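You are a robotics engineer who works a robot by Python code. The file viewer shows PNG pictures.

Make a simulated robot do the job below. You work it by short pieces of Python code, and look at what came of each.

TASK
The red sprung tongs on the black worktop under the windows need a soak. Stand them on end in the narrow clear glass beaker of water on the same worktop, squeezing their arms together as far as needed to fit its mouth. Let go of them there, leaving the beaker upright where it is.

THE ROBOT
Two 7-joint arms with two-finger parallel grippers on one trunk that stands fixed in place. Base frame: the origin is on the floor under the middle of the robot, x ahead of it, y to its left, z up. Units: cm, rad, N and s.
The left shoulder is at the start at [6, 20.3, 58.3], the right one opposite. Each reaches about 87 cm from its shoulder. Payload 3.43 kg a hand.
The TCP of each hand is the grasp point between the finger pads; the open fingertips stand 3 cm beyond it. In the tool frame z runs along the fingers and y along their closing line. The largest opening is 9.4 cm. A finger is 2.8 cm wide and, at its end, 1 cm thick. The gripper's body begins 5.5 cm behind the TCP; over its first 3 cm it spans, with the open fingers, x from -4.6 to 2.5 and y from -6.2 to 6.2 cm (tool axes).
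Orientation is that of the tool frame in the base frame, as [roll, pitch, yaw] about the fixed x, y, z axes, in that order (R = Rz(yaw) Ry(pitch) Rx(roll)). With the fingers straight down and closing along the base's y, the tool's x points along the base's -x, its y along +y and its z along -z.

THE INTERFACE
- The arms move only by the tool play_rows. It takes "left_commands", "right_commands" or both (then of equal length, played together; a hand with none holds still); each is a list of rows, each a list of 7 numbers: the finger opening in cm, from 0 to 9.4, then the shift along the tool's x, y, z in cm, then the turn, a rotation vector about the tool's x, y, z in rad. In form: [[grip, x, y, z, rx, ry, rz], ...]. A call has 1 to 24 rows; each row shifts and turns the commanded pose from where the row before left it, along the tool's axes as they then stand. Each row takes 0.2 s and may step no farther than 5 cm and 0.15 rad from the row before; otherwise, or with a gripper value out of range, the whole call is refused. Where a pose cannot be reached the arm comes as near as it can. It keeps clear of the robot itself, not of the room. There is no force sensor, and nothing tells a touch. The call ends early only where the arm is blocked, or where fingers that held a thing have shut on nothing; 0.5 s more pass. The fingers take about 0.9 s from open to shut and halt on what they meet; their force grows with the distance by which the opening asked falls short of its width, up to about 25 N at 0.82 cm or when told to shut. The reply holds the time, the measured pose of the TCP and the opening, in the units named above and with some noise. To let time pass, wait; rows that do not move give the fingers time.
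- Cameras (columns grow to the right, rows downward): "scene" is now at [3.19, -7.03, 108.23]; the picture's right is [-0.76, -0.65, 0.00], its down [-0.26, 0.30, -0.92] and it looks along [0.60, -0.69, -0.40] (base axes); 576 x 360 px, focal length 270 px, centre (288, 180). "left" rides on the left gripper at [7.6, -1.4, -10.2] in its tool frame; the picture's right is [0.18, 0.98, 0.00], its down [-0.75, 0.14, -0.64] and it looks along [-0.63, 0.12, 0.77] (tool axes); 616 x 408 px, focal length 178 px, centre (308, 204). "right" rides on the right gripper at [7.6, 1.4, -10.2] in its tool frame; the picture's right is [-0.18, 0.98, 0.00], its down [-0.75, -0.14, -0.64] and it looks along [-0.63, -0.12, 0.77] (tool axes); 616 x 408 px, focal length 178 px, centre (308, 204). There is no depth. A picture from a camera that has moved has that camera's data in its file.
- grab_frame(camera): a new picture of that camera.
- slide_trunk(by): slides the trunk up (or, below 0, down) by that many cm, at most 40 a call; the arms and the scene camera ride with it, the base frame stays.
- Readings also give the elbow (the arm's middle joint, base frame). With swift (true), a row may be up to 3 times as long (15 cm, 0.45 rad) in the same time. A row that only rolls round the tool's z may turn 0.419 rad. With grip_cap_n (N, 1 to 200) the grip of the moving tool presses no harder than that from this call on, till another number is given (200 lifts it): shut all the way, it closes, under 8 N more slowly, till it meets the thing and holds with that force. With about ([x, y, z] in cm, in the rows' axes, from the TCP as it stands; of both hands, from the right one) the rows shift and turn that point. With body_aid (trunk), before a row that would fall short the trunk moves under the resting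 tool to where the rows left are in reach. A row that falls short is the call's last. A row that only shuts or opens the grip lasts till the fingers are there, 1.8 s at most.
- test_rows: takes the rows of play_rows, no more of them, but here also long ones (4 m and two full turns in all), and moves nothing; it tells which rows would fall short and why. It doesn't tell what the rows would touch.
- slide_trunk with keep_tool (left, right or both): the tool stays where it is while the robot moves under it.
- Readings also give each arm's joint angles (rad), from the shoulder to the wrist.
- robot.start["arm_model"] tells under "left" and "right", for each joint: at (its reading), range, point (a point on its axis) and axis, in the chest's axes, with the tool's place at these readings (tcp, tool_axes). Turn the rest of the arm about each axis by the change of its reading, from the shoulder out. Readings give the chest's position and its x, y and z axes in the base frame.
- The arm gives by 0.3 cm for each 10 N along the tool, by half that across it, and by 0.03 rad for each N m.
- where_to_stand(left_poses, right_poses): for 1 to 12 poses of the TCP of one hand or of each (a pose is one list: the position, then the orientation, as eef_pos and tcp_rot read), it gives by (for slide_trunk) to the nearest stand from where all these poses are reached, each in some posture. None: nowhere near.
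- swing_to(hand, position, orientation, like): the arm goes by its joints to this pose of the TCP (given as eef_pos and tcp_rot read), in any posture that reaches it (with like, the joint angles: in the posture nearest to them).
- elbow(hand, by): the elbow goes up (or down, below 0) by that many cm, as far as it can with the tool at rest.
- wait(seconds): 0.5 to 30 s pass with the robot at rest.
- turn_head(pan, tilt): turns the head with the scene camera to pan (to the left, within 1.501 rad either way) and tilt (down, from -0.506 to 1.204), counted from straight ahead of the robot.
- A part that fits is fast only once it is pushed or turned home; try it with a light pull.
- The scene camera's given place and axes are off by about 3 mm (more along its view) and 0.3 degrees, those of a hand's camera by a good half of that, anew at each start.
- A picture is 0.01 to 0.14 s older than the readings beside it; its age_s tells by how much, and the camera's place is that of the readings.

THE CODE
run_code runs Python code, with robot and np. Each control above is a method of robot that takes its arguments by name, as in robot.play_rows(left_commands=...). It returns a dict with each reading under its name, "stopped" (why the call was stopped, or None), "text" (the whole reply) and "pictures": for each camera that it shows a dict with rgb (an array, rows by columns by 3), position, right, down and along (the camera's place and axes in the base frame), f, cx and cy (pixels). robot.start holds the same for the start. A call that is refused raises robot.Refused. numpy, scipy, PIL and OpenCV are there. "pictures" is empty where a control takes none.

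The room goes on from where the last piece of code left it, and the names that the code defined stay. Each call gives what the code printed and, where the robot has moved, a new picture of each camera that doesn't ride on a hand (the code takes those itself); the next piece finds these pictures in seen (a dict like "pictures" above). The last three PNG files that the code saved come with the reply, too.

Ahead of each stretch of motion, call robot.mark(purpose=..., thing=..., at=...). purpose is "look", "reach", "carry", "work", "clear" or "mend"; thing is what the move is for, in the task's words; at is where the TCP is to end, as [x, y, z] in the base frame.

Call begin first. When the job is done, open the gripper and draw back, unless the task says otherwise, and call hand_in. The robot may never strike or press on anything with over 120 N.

Request:
begin()

```text
The code runs in /workdir/runs/start0.
clock: 0.0
left_eef_pos: [42.47, 20.09, 85.6]
left_tcp_rot: [3.141, -0.001, -3.141]
left_width: 9.39
left_joint angles: [-0.384, 0.201, 0.052, 1.096, -0.356, 1.976, 0.318]
left_elbow: [15.81, 27.69, 90.73]
right_eef_pos: [15.06, -47.41, 85.61]
right_tcp_rot: [-3.14, -0.002, 3.142]
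right_width: 9.4
right_joint angles: [1.37, -0.45, 0.208, 1.37, -0.047, 1.89, -1.19]
right_elbow: [4.5, -20.48, 93.05]
trunk travel left (down, up): [-13.8, 11.2]
chest position: [0.01, -0.04, 58.23]
chest axes: [[1.0, 0.0, -0.0013], [0.0, 1.0, 0.0003], [0.0013, -0.0003, 1.0]]
head pan, tilt: [-0.857, 0.412]
at 0 s; pictures: scene
```

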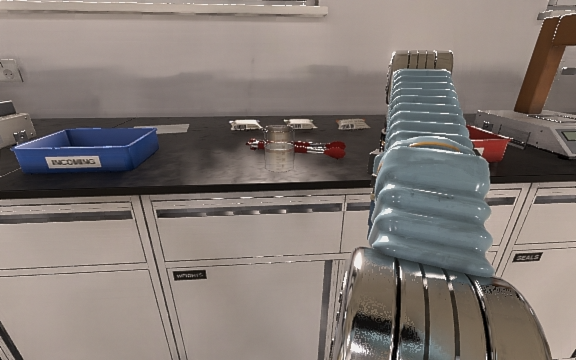

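```python
from PIL import Image
import json
print(robot.start.keys())
print(robot.start['arm_model'])
pics={}
for c in ['scene','left','right']:
    r=robot.grab_frame(camera=c)
    p=r['pictures'][c]; pics[c]=p
    print(c,{k:v for k,v in p.items() if k!='rgb'})
im=Image.fromarray(pics['scene']['rgb'])
im.crop((220,100,380,200)).resize((1280,800),Image.BICUBIC).save('crop.png')
Image.fromarray(pics['left']['rgb']).resize((1232,816),Image.BICUBIC).save('l.png')
Image.fromarray(pics['right']['rgb']).resize((1232,816),Image.BICUBIC).save('r.png')
```

```text
dict_keys(['stopped', 'text', 'clock', 'left_eef_pos', 'left_tcp_rot', 'left_width', 'left_joint angles', 'left_elbow', 'right_eef_pos', 'right_tcp_rot', 'right_width', 'right_joint angles', 'right_elbow', 'trunk travel left (down, up)', 'chest position', 'chest axes', 'head pan, tilt', 'pictures', 'arm_model'])
{'left': {'at': [-0.38485, 0.19984, 0.05288, 1.09624, -0.35622, 1.97501, 0.3173], 'range': [[-2.25147, 2.25147], [-1.46608, 2.05949], [-2.56563, 2.56563], [0.03491, 2.56563], [-2.86234, 2.86234], [-2.00713, 2.00713], [-3.00197, 3.00197]], 'point': [[5.94, 14.75, -15.1], [5.93, 20.3, 0.11], [7.81, 23.04, 9.85], [15.44, 27.77, 32.43], [23.4, 26.49, 39.58], [42.21, 20.32, 48.09], [42.22, 20.31, 41.09]], 'axis': [[-0.0012, 0.3432, 0.9393], [0.3758, 0.8706, -0.3176], [-0.1828, -0.2664, -0.9464], [0.4233, 0.8475, -0.3203], [-0.8729, 0.2867, -0.3949], [0.312, 0.9501, 0.0001], [-0.0016, 0.0004, 1.0]], 'slides': [False, False, False, False, False, False, False], 'tcp': [42.24, 20.31, 27.59], 'tool_axes': [[-1.0, 0.0, -0.0016], [0.0, 1.0, -0.0004], [0.0016, -0.0004, -1.0]]}, 'right': {'at': [1.36991, -0.45012, 0.20769, 1.36991, -0.0473, 1.88967, -1.18997], 'range': [[-2.25147, 2.25147], [-1.46608, 2.05949], [-2.56563, 2.56563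], [0.03491, 2.56563], [-2.86234, 2.86234], [-2.00713, 2.00713], [-3.00197, 3.00197]], 'point': [[5.94, -14.72, -15.09], [5.93, -20.26, 0.12], [5.02, -19.31, 10.33], [4.28, -20.45, 34.6], [7.27, -28.39, 41.24], [14.86, -47.38, 48.02], [14.87, -47.38, 41.02]], 'axis': [[0.0012, 0.3426, -0.9395], [0.9798, 0.1874, 0.0696], [-0.0881, 0.0921, 0.9919], [0.9217, 0.3851, 0.0461], [0.3525, -0.8814, 0.3144], [0.9283, 0.3718, 0.0012], [0.0015, -0.0004, -1.0]], 'slides': [False, False, False, False, False, False, False], 'tcp': [14.89, -47.38, 27.52], 'tool_axes': [[-1.0, -0.0001, -0.0015], [-0.0001, 1.0, -0.0004], [0.0015, -0.0004, -1.0]]}}
scene {'position': array([  3.19,  -7.03, 108.23]), 'right': array([-0.7562, -0.6543,  0.0008]), 'down': array([-0.2632,  0.3031, -0.9159]), 'along': array([ 0.5991, -0.6928, -0.4014]), 'f': 269.5, 'cx': 288.0, 'cy': 180.0, 'age_s': 0.027}
left {'position': array([34.83, 18.79, 95.93]), 'right': array([-1.832e-01,  9.831e-01,  3.000e-04]), 'down': array([0.7545, 0.1403, 0.6411]), 'along': array([ 0.6302,  0.1177, -0.7675]), 'f': 178.0, 'cx': 308.0, 'cy': 204.0, 'age_s': 0.051}
right {'position': array([  7.54, -45.97,  95.92]), 'right': array([1.849e-01, 9.827e-01, 7.000e-04]), 'down': array([ 0.7551, -0.1425,  0.6399]), 'along': array([ 0.629 , -0.1178, -0.7684]), 'f': 178.0, 'cx': 308.0, 'cy': 204.0, 'age_s': 0.036}
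at 0 s; pictures: crop.png, l.png, r.png
```

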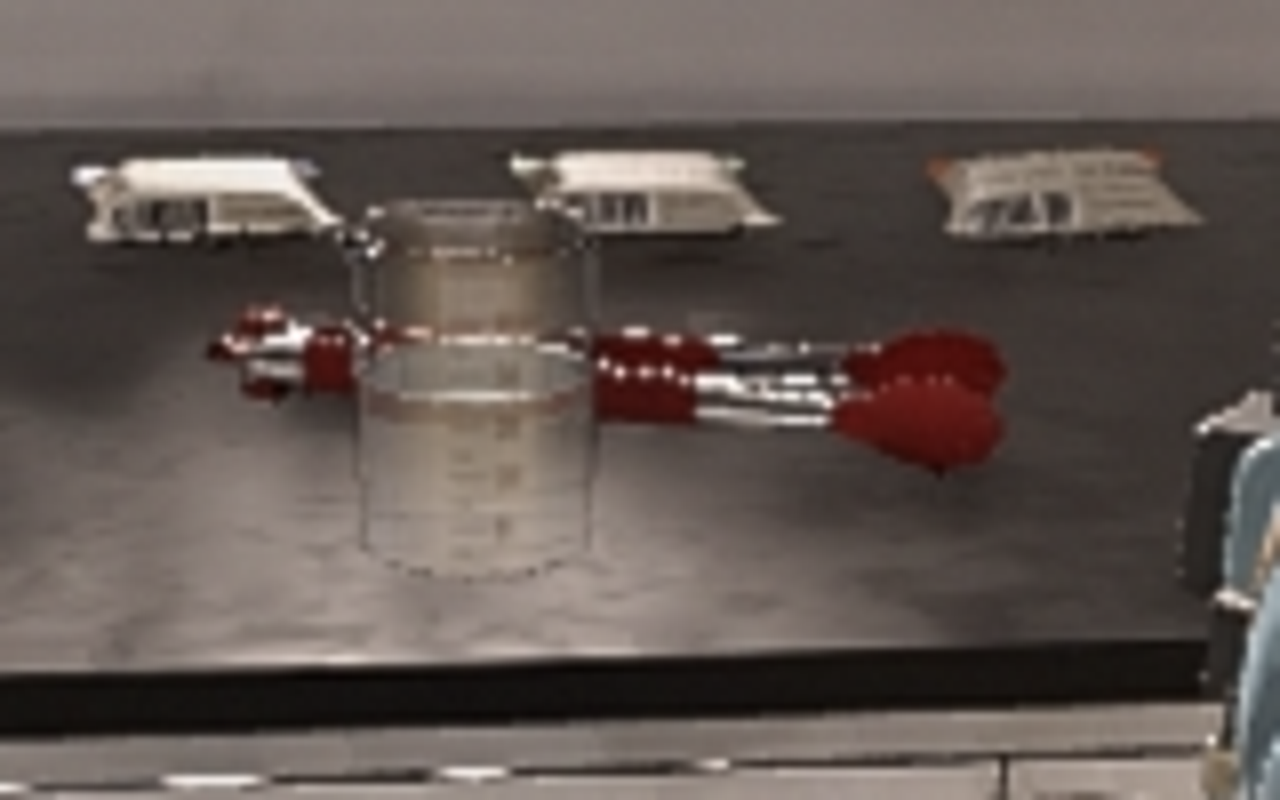

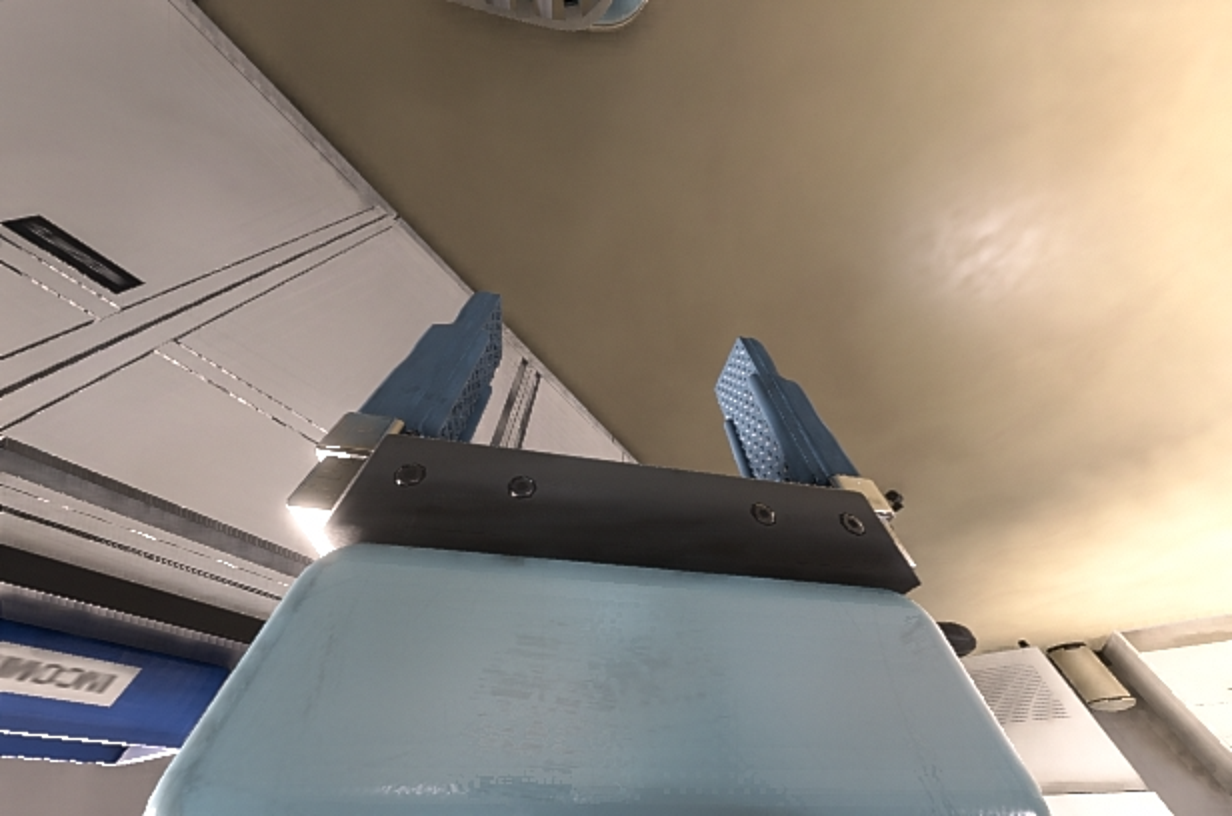

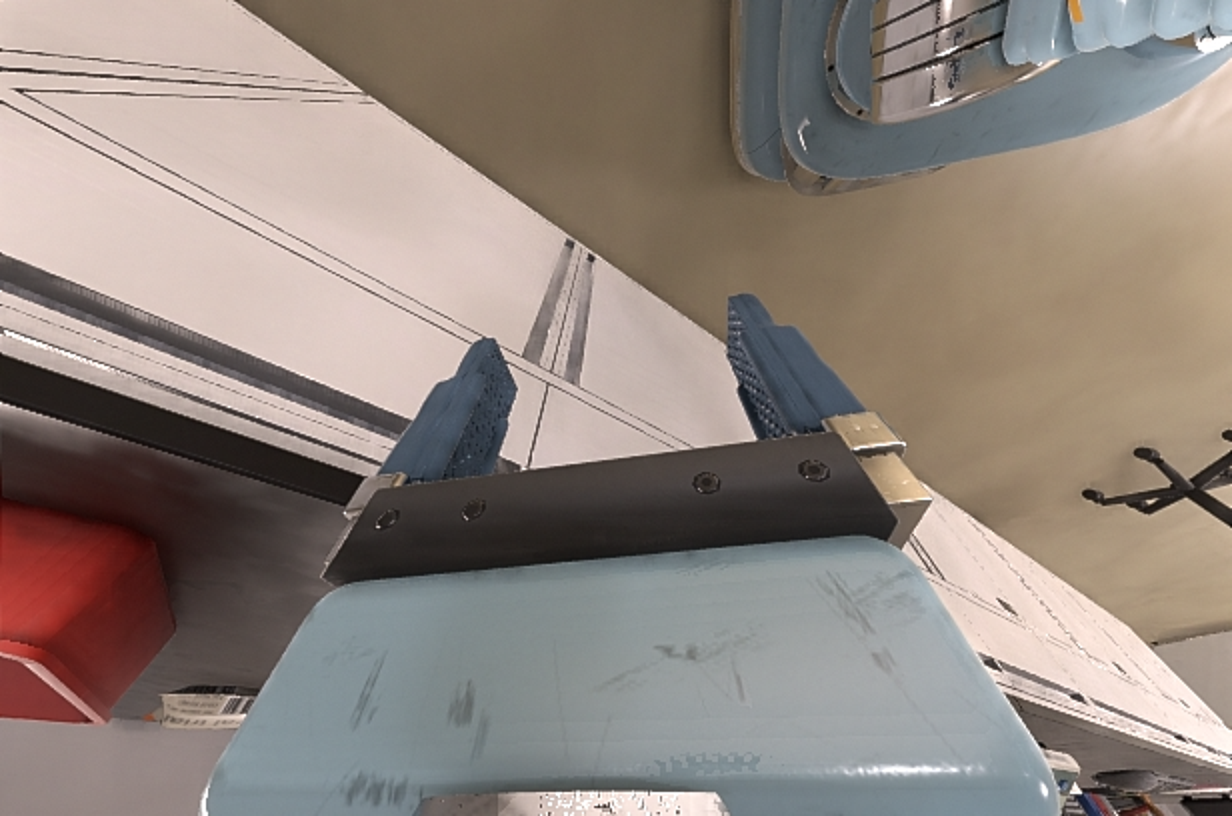

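```python
from PIL import ImageDraw
from scipy.spatial.transform import Rotation as Rot
def ray(p,u,v):
    d=p['along']+p['right']*(u-p['cx'])/p['f']+p['down']*(v-p['cy'])/p['f']
    return np.array(p['position'],float),d/np.linalg.norm(d)
def onz(p,u,v,z):
    o,d=ray(p,u,v); return o+d*(z-o[2])/d[2]
def proj(p,X):
    d=np.asarray(X,float)-p['position']
    z=d@p['along']
    return np.stack([p['cx']+p['f']*(d@p['right'])/z,p['cy']+p['f']*(d@p['down'])/z],-1)
def tri(obs):
    A=np.zeros((3,3));b=np.zeros(3)
    for p,u,v in obs:
        o,d=ray(p,u,v);M=np.eye(3)-np.outer(d,d);A+=M;b+=M@o
    X=np.linalg.solve(A,b)
    return X,[np.round(proj(p,X)-[u,v],1) for p,u,v in obs]
def avg(c,n=6):
    ps=[robot.grab_frame(camera=c)['pictures'][c] for i in range(n)]
    p=dict(ps[-1]);p['rgb']=np.mean([q['rgb'].astype(float) for q in ps],0).round().astype(np.uint8)
    for k in ['position','right','down','along']: p[k]=np.mean([q[k] for q in ps],0)
    return p
def crop(p,box,name,s=None,pts=None,step=20,gamma=1.0,lines=None):
    x0,y0,x1,y1=box
    if s is None: s=max(1,int(min(1300/(x1-x0),1000/(y1-y0))))
    a=(255*(p['rgb']/255.)**gamma).astype(np.uint8)
    im=Image.fromarray(a).crop(box).resize(((x1-x0)*s,(y1-y0)*s),Image.BICUBIC)
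    d=ImageDraw.Draw(im)
    for x in range((x0//step+1)*step,x1,step):
        d.line([((x-x0)*s,0),((x-x0)*s,8)],fill='yellow');d.text(((x-x0)*s+2,8),str(x),fill='yellow')
    for y in range((y0//step+1)*step,y1,step):
        d.line([(0,(y-y0)*s),(8,(y-y0)*s)],fill='yellow');d.text((10,(y-y0)*s-5),str(y),fill='yellow')
    if pts is not None:
        for u,v in pts:
            X,Y=(u-x0)*s,(v-y0)*s
            d.ellipse([X-1.5,Y-1.5,X+1.5,Y+1.5],fill='lime')
    if lines is not None:
        for L in lines:
            d.line([((u-x0)*s,(v-y0)*s) for u,v in L],fill='cyan')
    im.save(name)
P0={c:avg(c) for c in ['scene','left','right']}
crop(P0['scene'],(0,110,260,300),'a.png')
crop(P0['left'],(0,90,200,408),'b.png')
crop(P0['right'],(0,110,260,380),'c.png')
```

```text
at 0 s; pictures: a.png, b.png, c.png
```

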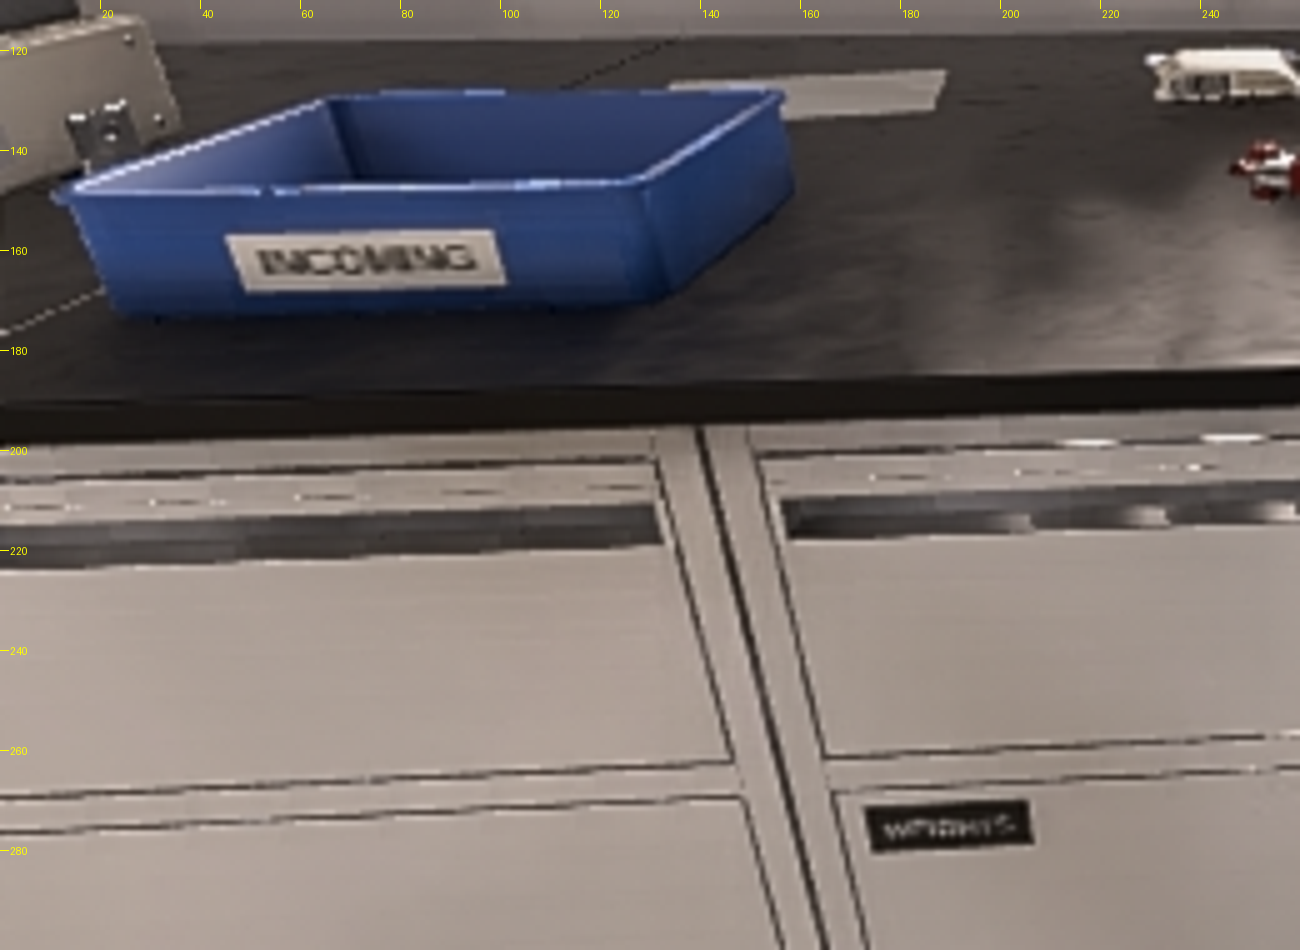

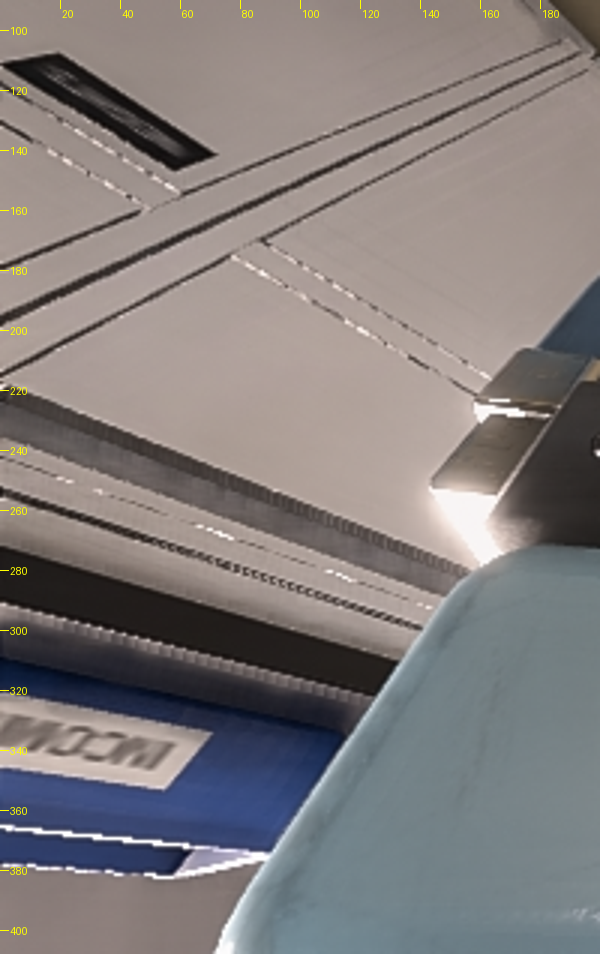

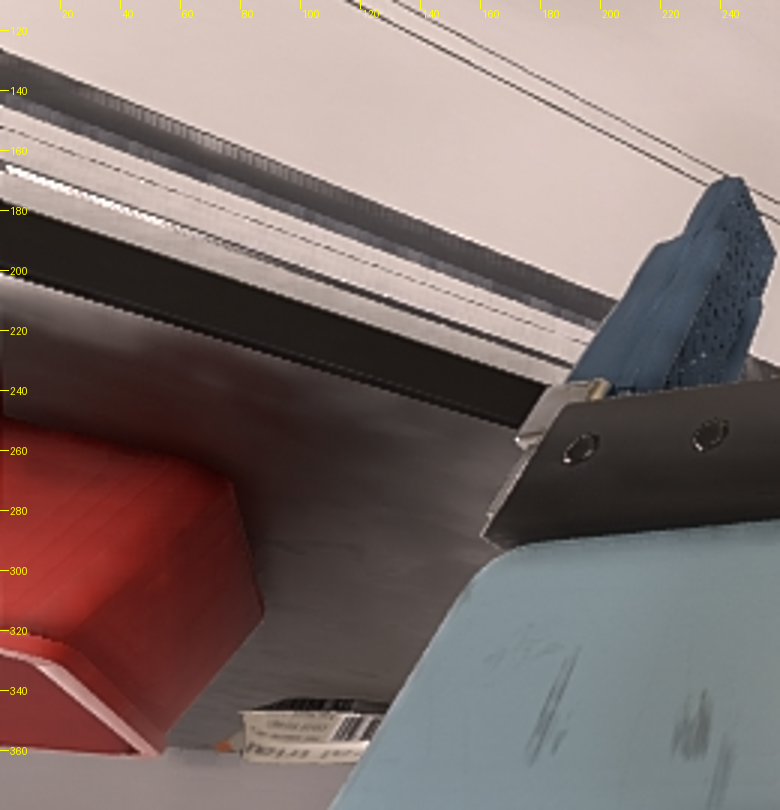

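```python
S,L,Rr=P0['scene'],P0['left'],P0['right']
print(tri([(S,45.3,157),(L,54.7,353)]))
print(tri([(S,49,168.2),(L,70.5,334)]))
print(tri([(S,173,271.3),(L,59,146.8)]))
print(tri([(S,174.6,280.4),(L,72,141.5)]))
print(tri([(S,206.8,278.7),(L,19.5,107.7)]))
for z in [76,78,80,82,84]:
    pts=[onz(S,0,190.5,z),onz(S,250,183.5,z),onz(S,370,180,z),onz(L,0,291.5,z),onz(L,120,321,z),onz(Rr,0,201,z),onz(Rr,172,253,z)]
    pts=np.array(pts)[:,:2]
    d=pts[2]-pts[0];d/=np.linalg.norm(d);n=np.array([-d[1],d[0]])
    print(z,np.round(d,3),np.round(pts@n,1))
```

```text
(array([ 78.45714359, -14.52611836,  89.40541756]), [array([0.3, 0.4]), array([-0.5,  0.8])])
(array([ 78.24271732, -14.41434828,  86.91334832]), [array([0.3, 0.5]), array([-0.4,  0.8])])
(array([ 57.6887404 , -27.37132037,  61.50946214]), [array([0. , 0.4]), array([-0.4,  0.4])])
(array([ 57.49325803, -27.21579265,  58.95897845]), [array([-0. ,  0.1]), array([-0.1,  0.1])])
(array([ 52.07881616, -32.77093216,  58.89241405]), [array([-0.,  0.]), array([-0. ,  0.1])])
76 [-0.708 -0.706] [78.9 78.8 78.9 99.4 98.7 76.  76. ]
78 [-0.708 -0.706] [74.4 74.4 74.4 90.6 89.9 72.2 72.1]
80 [-0.708 -0.706] [70.  69.9 70.  81.8 81.1 68.4 68.3]
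82 [-0.708 -0.706] [65.6 65.5 65.6 72.9 72.4 64.5 64.5]
84 [-0.708 -0.706] [61.1 61.1 61.1 64.1 63.6 60.7 60.7]
at 0 s; pictures: none, as the robot has not moved
```

```python
ZT=85.3
N=np.array([0.7071,-0.7071,0]);T=np.array([0.7071,0.7071,0]);Z=np.array([0,0,1.])
def nt(X): X=np.asarray(X); return np.round([X@N,X@T,X[2]],2)
def W(n,t,z): return N*n+T*t+Z*z
for nm,(u,v,z) in dict(bfront=(279.6,172.5,ZT),bl=(265.3,168,ZT),br=(293.8,168,ZT),tipnear=(337.5,158.5,ZT),tipnear_end=(345.3,153,ZT+2),tipfar_end=(345.3,146.5,ZT+2),hinge=(253,147,ZT+1),hend=(246,144,ZT+1),wall=(300,115.5,ZT),p1=(245,130,ZT),p2=(300,129,ZT),p3=(352,129.5,ZT),blue=(133,170,ZT),blue2=(159,147,ZT)).items():
    X=onz(S,u,v,z);print(nm,X.round(1),nt(X))
crop(S,(235,112,355,182),'a.png',step=10,gamma=0.8)
crop(S,(255,118,305,178),'b.png',step=5)
crop(S,(0,0,576,360),'c.png',step=50)
```

```text
bfront [ 41.6 -48.6  85.3] [63.76 -4.91 85.3 ]
bl [ 46.1 -48.4  85.3] [66.82 -1.67 85.3 ]
br [ 41.  -52.8  85.3] [66.35 -8.37 85.3 ]
tipnear [ 36.8 -65.5  85.3] [ 72.36 -20.3   85.3 ]
tipnear_end [ 34.6 -65.3  87.3] [ 70.69 -21.73  87.3 ]
tipfar_end [ 37.5 -70.4  87.3] [ 76.27 -23.24  87.3 ]
hinge [ 58.5 -55.9  86.3] [80.89  1.82 86.3 ]
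hend [ 62.3 -56.6  86.3] [84.07  3.99 86.3 ]
wall [  82.3 -107.    85.3] [133.88 -17.5   85.3 ]
p1 [ 79.3 -70.9  85.3] [106.16   5.96  85.3 ]
p2 [ 65.1 -85.4  85.3] [106.38 -14.38  85.3 ]
p3 [ 50.  -97.4  85.3] [104.25 -33.52  85.3 ]
blue [ 68.3 -27.5  85.3] [67.68 28.84 85.3 ]
blue2 [ 81.8 -40.   85.3] [86.16 29.56 85.3 ]
at 0 s; pictures: a.png, b.png, c.png
```

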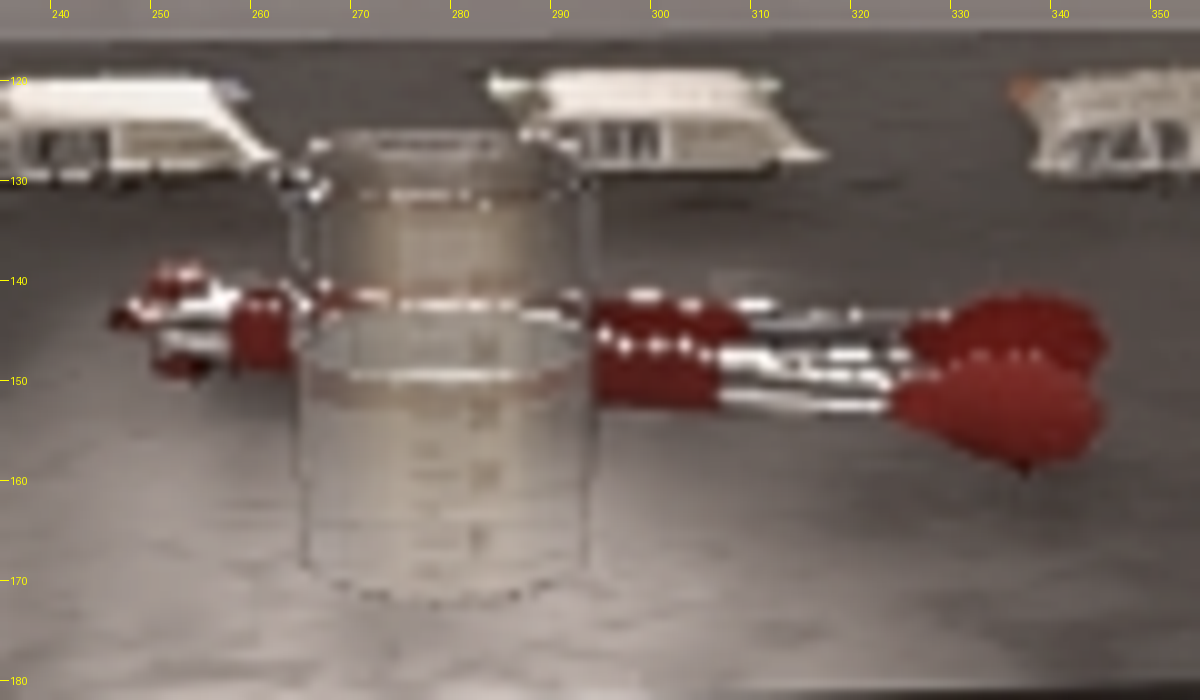

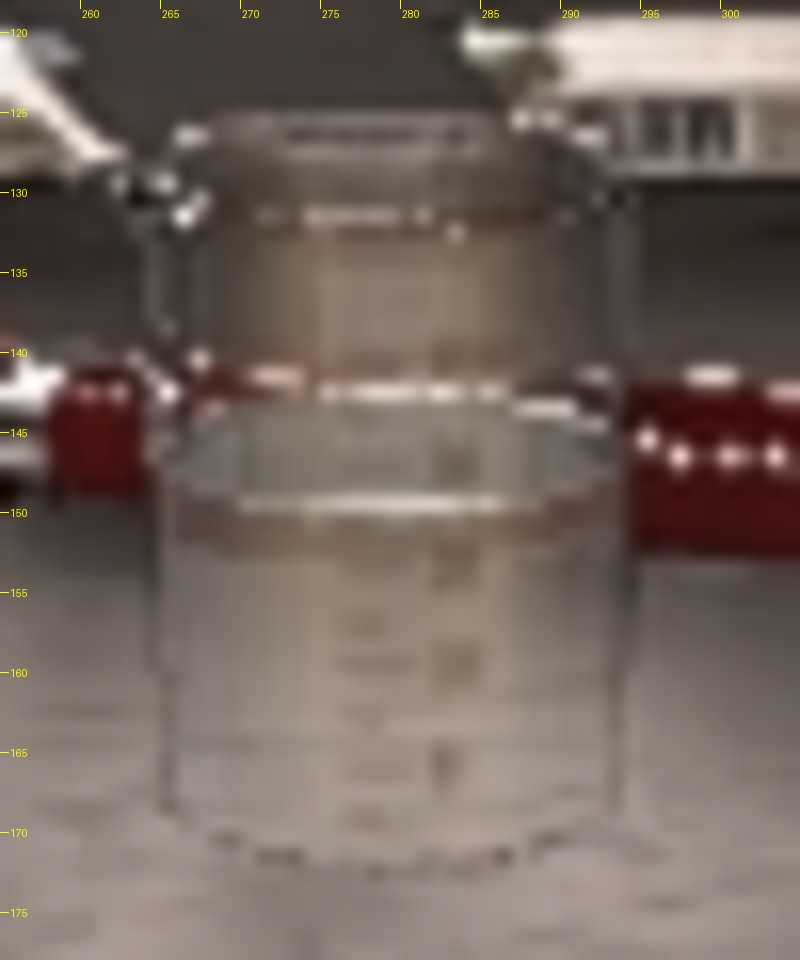

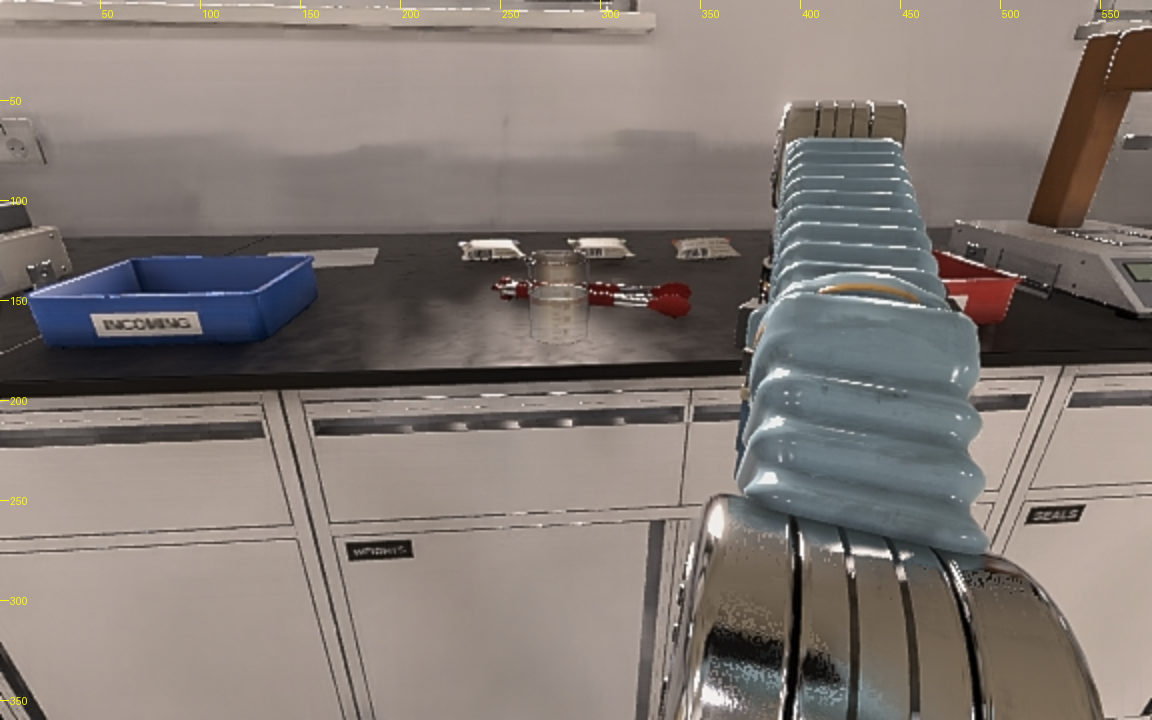

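```python
from scipy.optimize import least_squares
AM=robot.start['arm_model']['right']
q_at=np.array(AM['at']);PTS=np.array(AM['point']);AX=np.array(AM['axis']);RNG=np.array(AM['range'])
AX=AX/np.linalg.norm(AX,axis=1)[:,None]
def fk(q,chest=np.array([0,0,58.23]),all=False):
    R=np.eye(3);t=np.zeros(3);js=[]
    for i in range(7):
        js.append(R@PTS[i]+t+chest)
        Ri=Rot.from_rotvec(AX[i]*(q[i]-q_at[i])).as_matrix()
        t=R@(PTS[i]-Ri@PTS[i])+t;R=R@Ri
    p=R@np.array(AM['tcp'])+t+chest;Rt=R@np.array(AM['tool_axes']).T
    return (p,Rt,np.array(js)) if all else (p,Rt)
for q4 in [0.035,0.1,0.2,0.3,0.4,0.5,0.6,0.7]:
    q=q_at.copy();q[3]=q4;_,_,js=fk(q,all=True);print(q4,np.linalg.norm(js[5]-js[1]).round(2))
def rpy(R): return Rot.from_matrix(R).as_euler('xyz')
def grasp_R(a,roll,pitch,flip):
    # a: hinge->tips; roll: wrist toward robot; pitch: wrist toward tips
    x=a*(-1 if flip else 1);z=-Z;y=np.cross(z,x);R=np.stack([x,y,z],1)
    b=np.cross(Z,a)
    if b@N>0:b=-b
    R=Rot.from_rotvec(np.cross(Z,a)*pitch).as_matrix()@R
    R=Rot.from_rotvec(np.cross(Z,b)*roll).as_matrix()@R
    return R
a=W(-0.275,-0.961,0);a/=np.linalg.norm(a)
g=W(76.9,-10.5,88.6)
for flip in [0,1]:
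  for roll in [0,5,10,15,20]:
    for pitch in [0,15]:
        R=grasp_R(a,np.radians(roll),np.radians(pitch),flip)
        r=robot.where_to_stand(right_poses=[list(map(float,list(g)+list(rpy(R))))])
        print(flip,roll,pitch,r['text'][:200].replace('\n',' '))
```

```text
0.035 66.13
0.1 66.29
0.2 66.41
0.3 66.36
0.4 66.15
0.5 65.77
0.6 65.22
0.7 64.52
0 0 0 by: None
0 0 15 by: None
0 5 0 by: None
0 5 15 by: None
0 10 0 by: None
0 10 15 by: None
0 15 0 by: None
0 15 15 by: None
0 20 0 by: None
0 20 15 by: None
1 0 0 by: None
1 0 15 by: None
1 5 0 by: None
1 5 15 by: None
1 10 0 by: None
1 10 15 by: None
1 15 0 by: None
1 15 15 by: None
1 20 0 by: None
1 20 15 by: None
at 0 s; pictures: scene
```

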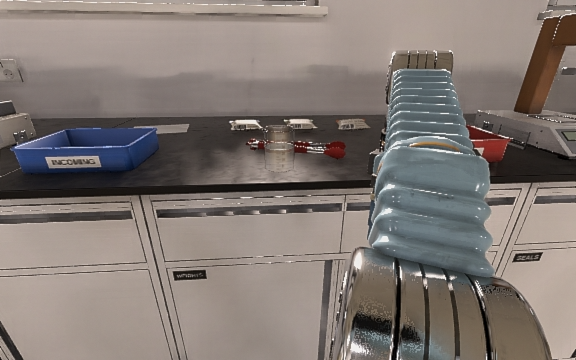

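```python
CH=np.array([0,0,69.4])
def ik(p,R,q0,chest=CH,wq=0.02,m=0.02):
    def f(q):
        pp,RR=fk(q,chest)
        return np.concatenate([pp-p,20*Rot.from_matrix(RR@R.T).as_rotvec(),wq*(q-q0)])
    s=least_squares(f,np.clip(q0,RNG[:,0]+m+1e-3,RNG[:,1]-m-1e-3),bounds=(RNG[:,0]+m,RNG[:,1]-m))
    return s.x,np.linalg.norm(s.fun[:6])
for flip in [0,1]:
  for roll in [10,15,20,25,30,40]:
    for pitch in [-15,0,15,30,45]:
        R=grasp_R(a,np.radians(roll),np.radians(pitch),flip)
        q0=q_at.copy()
        if flip:q0[6]+=np.pi
        q,e=ik(g,R,q0)
        r=robot.where_to_stand(right_poses=[list(map(float,list(g)+list(rpy(R))))])
        print(flip,roll,pitch,q.round(2),round(e,2),r['text'][:200].replace('\n',' '))
```

```text
0 10 -15 [ 0.51  0.69  0.53  0.22 -1.17  1.99 -1.24] 1.69 by: None
0 10 0 [ 0.61  0.64  0.61  0.22 -0.93  1.93 -1.21] 0.84 by: None
0 10 15 [ 0.69  0.53  0.22  0.37 -0.26  1.77 -1.23] 0.0 by: None
0 10 30 [ 0.94  0.4   0.39  0.67 -0.    1.54 -1.27] 0.0 by: None
0 10 45 [ 1.14  0.35  0.46  0.84  0.31  1.41 -1.42] 0.0 by: None
0 15 -15 [ 0.46  0.68  0.28  0.22 -0.98  1.93 -1.23] 0.57 by: None
0 15 0 [ 0.55  0.52  0.13  0.45 -0.52  1.75 -1.19] 0.0 by: None
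0 15 15 [ 0.78  0.38  0.32  0.68 -0.31  1.55 -1.19] 0.0 by: None
0 15 30 [ 0.99  0.31  0.42  0.83  0.    1.39 -1.32] 0.0 by: None
0 15 45 [ 1.17  0.29  0.47  0.95  0.34  1.3  -1.51] 0.0 by: 10.0
0 20 -15 [ 0.42  0.53  0.05  0.52 -0.78  1.74 -1.11] 0.0 by: None
0 20 0 [ 0.62  0.39  0.26  0.72 -0.61  1.57 -1.09] 0.0 by: None
0 20 15 [ 0.84  0.29  0.38  0.86 -0.33  1.39 -1.18] 0.0 by: None
0 20 30 [ 1.04  0.24  0.44  0.97  0.02  1.25 -1.36] 0.0 by: 10.0
0 20 45 [ 1.2   0.23  0.47  1.05  0.38  1.2  -1.6 ] 0.0 by: 10.0
0 25 -15 [ 0.48  0.42  0.19  0.75 -0.89  1.62 -0.98] 0.0 by: None
0 25 0 [ 0.69  0.3   0.34  0.89 -0.67  1.43 -1.02] 0.0 by: None
0 25 15 [ 0.89  0.22  0.42  1.   -0.35  1.24 -1.17] 0.0 by: 10.0
0 25 30 [ 1.08  0.18  0.45  1.08  0.04  1.12 -1.42] 0.0 by: 10.0
0 25 45 [ 1.22  0.18  0.46  1.14  0.43  1.11 -1.7 ] 0.0 by: 10.0
0 30 -15 [ 0.54  0.35  0.27  0.91 -0.96  1.52 -0.87] 0.0 by: None
0 30 0 [ 0.74  0.24  0.39  1.04 -0.72  1.3  -0.96] 0.0 by: 10.0
0 30 15 [ 0.94  0.16  0.45  1.13 -0.37  1.11 -1.16] 0.0 by: 10.0
0 30 30 [ 1.11  0.13  0.46  1.19  0.06  1.   -1.47] 0.0 by: 10.0
0 30 45 [ 1.24  0.14  0.45  1.22  0.49  1.01 -1.8 ] 0.0 by: 10.0
0 40 -15 [ 0.64  0.25  0.39  1.16 -1.11  1.35 -0.68] 0.0 by: 10.0
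0 40 0 [ 0.84  0.14  0.48  1.27 -0.84  1.07 -0.82] 0.0 by: 10.0
0 40 15 [ 1.02  0.06  0.49  1.34 -0.42  0.84 -1.13] 0.0 by: 10.0
0 40 30 [ 1.15  0.03  0.45  1.37  0.14  0.75 -1.61] 0.0 by: 10.0
0 40 45 [ 1.25  0.07  0.42  1.37  0.63  0.85 -2.05] 0.0 by: 10.0
1 10 -15 [ 0.49  0.68  0.4   0.22 -1.06  1.97  1.9 ] 1.68 by: None
1 10 0 [ 0.6   0.64  0.49  0.22 -0.83  1.92  1.93] 0.83 by: None
1 10 15 [ 0.69  0.53  0.22  0.38 -0.26  1.77  1.91] 0.0 by: None
1 10 30 [ 0.94  0.4   0.39  0.67 -0.    1.54  1.87] 0.0 by: None
1 10 45 [1.14 0.35 0.46 0.84 0.31 1.41 1.72] 0.0 by: None
1 15 -15 [ 0.46  0.68  0.27  0.22 -0.97  1.93  1.91] 0.56 by: None
1 15 0 [ 0.55  0.52  0.13  0.45 -0.53  1.75  1.96] 0.0 by: None
1 15 15 [ 0.78  0.38  0.32  0.68 -0.31  1.55  1.95] 0.0 by: None
1 15 30 [0.99 0.31 0.42 0.83 0.   1.39 1.83] 0.0 by: None
1 15 45 [1.17 0.29 0.47 0.95 0.34 1.3  1.64] 0.0 by: 10.0
1 20 -15 [ 0.42  0.53  0.05  0.53 -0.78  1.74  2.03] 0.0 by: None
1 20 0 [ 0.62  0.39  0.26  0.72 -0.61  1.57  2.05] 0.0 by: None
1 20 15 [ 0.84  0.29  0.38  0.86 -0.33  1.39  1.96] 0.0 by: None
1 20 30 [1.04 0.24 0.44 0.97 0.02 1.25 1.78] 0.0 by: 10.0
1 20 45 [1.2  0.23 0.47 1.05 0.38 1.2  1.54] 0.0 by: 10.0
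1 25 -15 [ 0.48  0.42  0.19  0.76 -0.89  1.62  2.16] 0.0 by: None
1 25 0 [ 0.69  0.3   0.34  0.9  -0.67  1.43  2.12] 0.0 by: None
1 25 15 [ 0.89  0.22  0.42  1.   -0.35  1.24  1.97] 0.0 by: 10.0
1 25 30 [1.08 0.18 0.45 1.08 0.04 1.12 1.73] 0.0 by: 10.0
1 25 45 [1.22 0.18 0.46 1.14 0.43 1.11 1.45] 0.0 by: 10.0
1 30 -15 [ 0.54  0.35  0.27  0.92 -0.96  1.52  2.27] 0.0 by: None
1 30 0 [ 0.74  0.24  0.39  1.04 -0.72  1.3   2.18] 0.0 by: 10.0
1 30 15 [ 0.94  0.16  0.45  1.13 -0.37  1.11  1.98] 0.0 by: 10.0
1 30 30 [1.11 0.13 0.46 1.19 0.06 1.   1.67] 0.0 by: 10.0
1 30 45 [1.24 0.14 0.45 1.22 0.49 1.01 1.34] 0.0 by: 10.0
1 40 -15 [ 0.64  0.25  0.39  1.16 -1.11  1.35  2.47] 0.0 by: 10.0
1 40 0 [ 0.84  0.14  0.48  1.27 -0.84  1.07  2.32] 0.0 by: 10.0
1 40 15 [ 1.02  0.06  0.49  1.34 -0.42  0.84  2.01] 0.0 by: 10.0
1 40 30 [1.15 0.03 0.45 1.37 0.14 0.75 1.53] 0.0 by: 10.0
1 40 45 [1.25 0.06 0.42 1.37 0.63 0.85 1.1 ] 0.0 by: 10.0
at 0 s; pictures: scene
```

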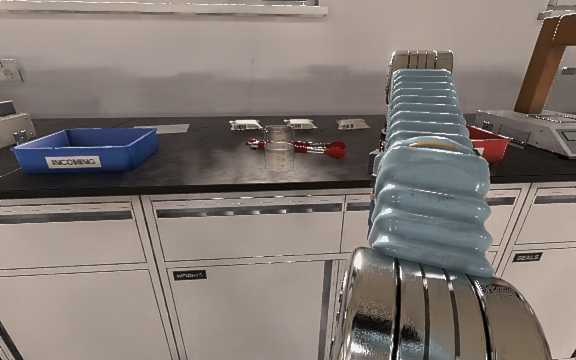

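```python
robot.mark(purpose="reach",thing="red sprung tongs",at=[15.1,-47.4,96.8])
r=robot.slide_trunk(by=11.2)
print(r['text'])
P1={c:avg(c) for c in ['scene','left','right']}
S1=P1['scene'];print({k:v for k,v in S1.items() if k!='rgb'})
crop(S1,(235,135,355,225),'a.png',step=10,gamma=0.8)
crop(P1['right'],(0,0,616,408),'b.png',step=50)
```

```text
clock: 2.0
left_eef_pos: [42.39, 20.29, 96.72]
left_tcp_rot: [3.141, -0.001, -3.141]
left_width: 9.39
left_joint angles: [-0.386, 0.201, 0.052, 1.1, -0.356, 1.974, 0.319]
left_elbow: [15.63, 27.79, 101.86]
right_eef_pos: [15.16, -47.42, 96.64]
right_tcp_rot: [3.141, -0.002, 3.142]
right_width: 9.4
right_joint angles: [1.372, -0.45, 0.209, 1.374, -0.047, 1.888, -1.19]
right_elbow: [4.35, -20.55, 103.88]
trunk travel left (down, up): [-25.0, 0.0]
chest position: [0.14, -0.02, 69.39]
chest axes: [[1.0, 0.0, -0.0013], [0.0, 1.0, 0.0003], [0.0013, -0.0003, 1.0]]
head pan, tilt: [-0.857, 0.412]
{'position': array([  3.21,  -7.03, 119.42]), 'right': array([-0.7562, -0.6543,  0.0008]), 'down': array([-0.2632,  0.3031, -0.9159]), 'along': array([ 0.5991, -0.6928, -0.4014]), 'f': 269.5, 'cx': 288.0, 'cy': 180.0, 'age_s': 0.028}
at 2 s; pictures: scene, a.png, b.png
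```

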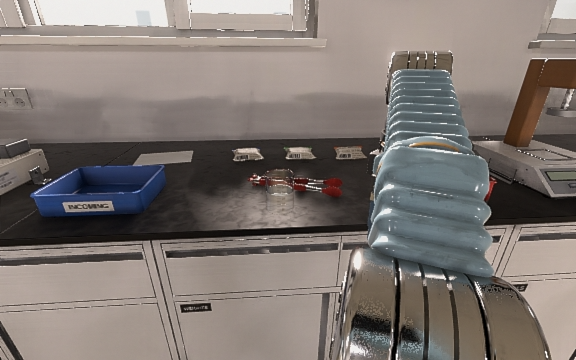

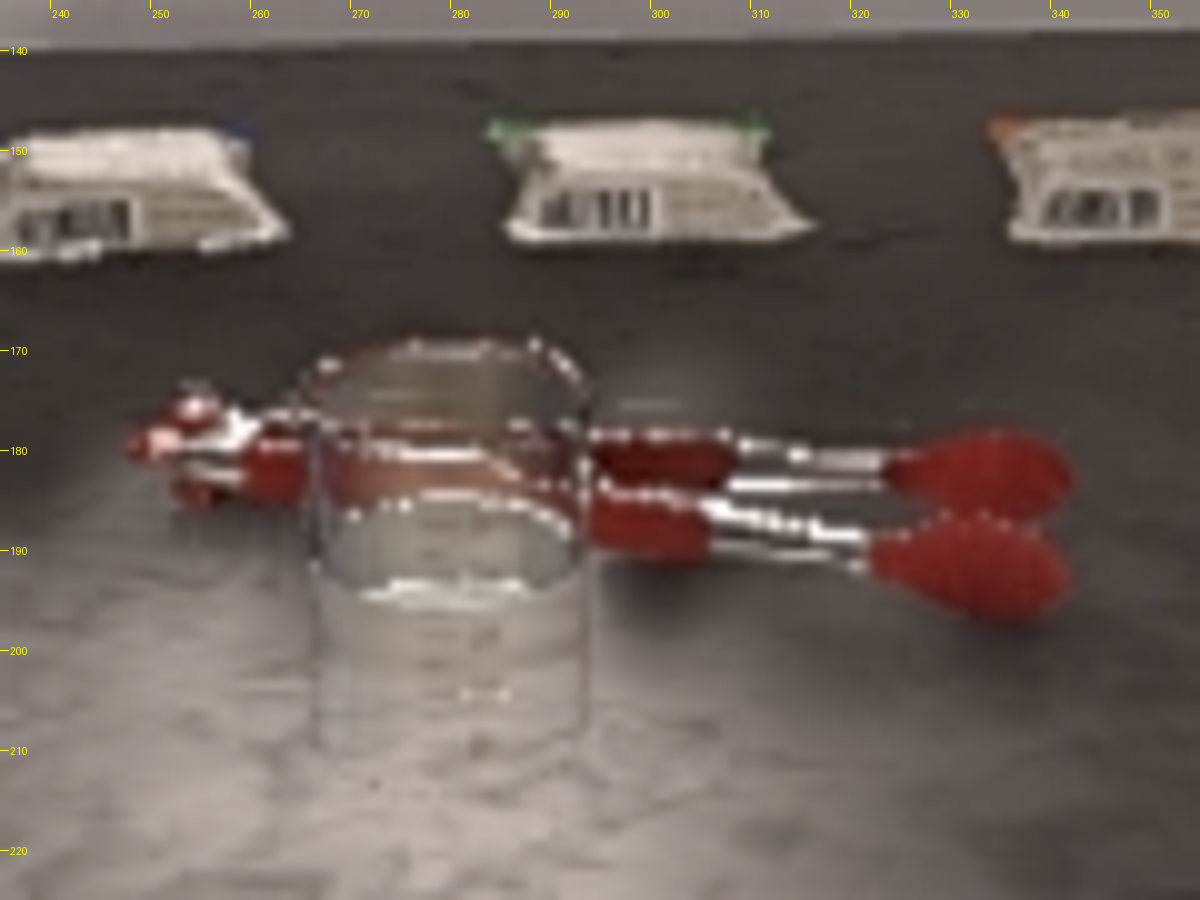

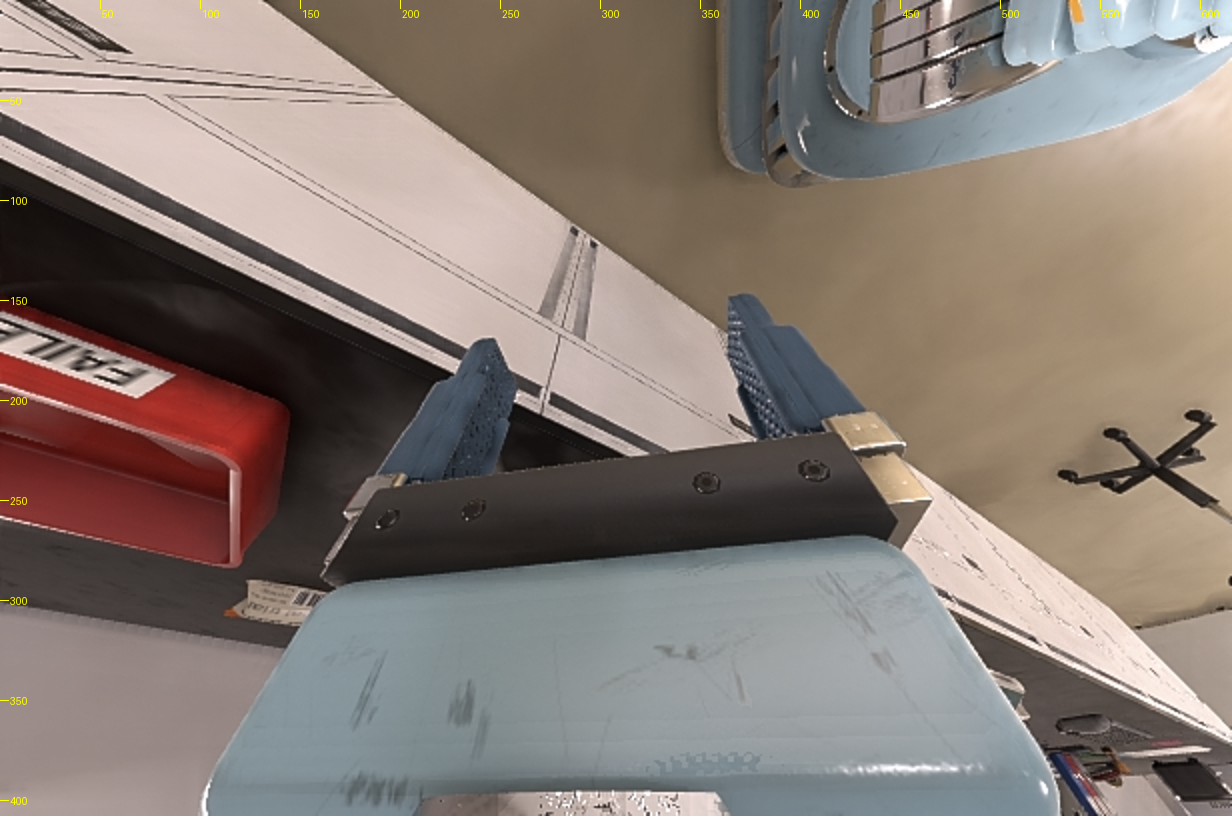

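```python
for nm,(a0,a1) in dict(near_end=((345.3,153),(342.2,192.5)),far_end=((345.6,146.5),(342.4,182.8)),near_neck=((323.8,152),(321.5,191)),far_neck=((325,145.8),(323,182)),near_sleeve=((307,150),(306,188)),far_sleeve=((309.5,144.8),(308.3,181.3)),pin_top=((253,139.8),(254.4,175.5)),pin_bot=((253.2,148),(254.7,183.8)),ring=((246,143.8),(247.6,179.6)),rimfar=((279,125.2),(279.5,169.3)),rimnear=((279,132),(279.5,178)),wnear=((279,149.5),(279.5,194.5))).items():
    X,e=tri([(S,*a0),(S1,*a1)]);print(nm,X.round(1),nt(X),e)
def circ(c,r,n=48): return np.array([c+r*np.array([np.cos(t),np.sin(t),0]) for t in np.linspace(0,2*np.pi,n)])
B=W(67.1,-5.05,ZT)
for p,nm,box in [(S,'a.png',(250,115,310,180)),(S1,'b.png',(250,160,310,225))]:
    crop(p,box,nm,step=10,pts=np.vstack([proj(p,circ(B,3.4)),proj(p,circ(B+Z*9.8,3.5))]))
```

```text
near_end [ 35.  -66.2  87. ] [ 71.58 -22.05  87.  ] [array([0.2, 0. ]), array([-0.2, -0. ])]
far_end [ 38.8 -73.   86.5] [ 79.06 -24.16  86.45] [array([-0., -0.]), array([-0., -0.])]
near_neck [ 39.8 -63.5  86.9] [ 73.02 -16.73  86.93] [array([-0.1, -0. ]), array([ 0.1, -0. ])]
far_neck [ 43.4 -69.5  86.5] [ 79.85 -18.45  86.54] [array([ 0., -0.]), array([-0., -0.])]
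near_sleeve [ 44.5 -62.5  86.7] [ 75.64 -12.76  86.74] [array([ 0., -0.]), array([-0.1, -0. ])]
far_sleeve [ 46.5 -66.3  86.9] [ 79.76 -14.01  86.95] [array([-0., -0.]), array([-0., -0.])]
pin_top [ 60.7 -57.9  87.6] [83.88  1.97 87.57] [array([-0.3, -0. ]), array([ 0.2, -0. ])]
pin_bot [ 59.1 -56.4  85.8] [81.71  1.89 85.76] [array([-0.2, -0. ]), array([ 0.2, -0. ])]
ring [ 61.4 -55.8  86.7] [82.87  3.99 86.7 ] [array([-0.4,  0. ]), array([ 0.3, -0. ])]
rimfar [ 46.4 -53.7  94.5] [70.81 -5.17 94.51] [array([-0.1, -0. ]), array([ 0., -0.])]
rimnear [ 43.7 -50.7  93.9] [66.73 -4.99 93.87] [array([-0.1, -0. ]), array([ 0.1, -0. ])]
wnear [ 42.4 -49.3  90.4] [64.87 -4.86 90.37] [array([-0.1, -0. ]), array([ 0.1, -0. ])]
at 2 s; pictures: a.png, b.png
```

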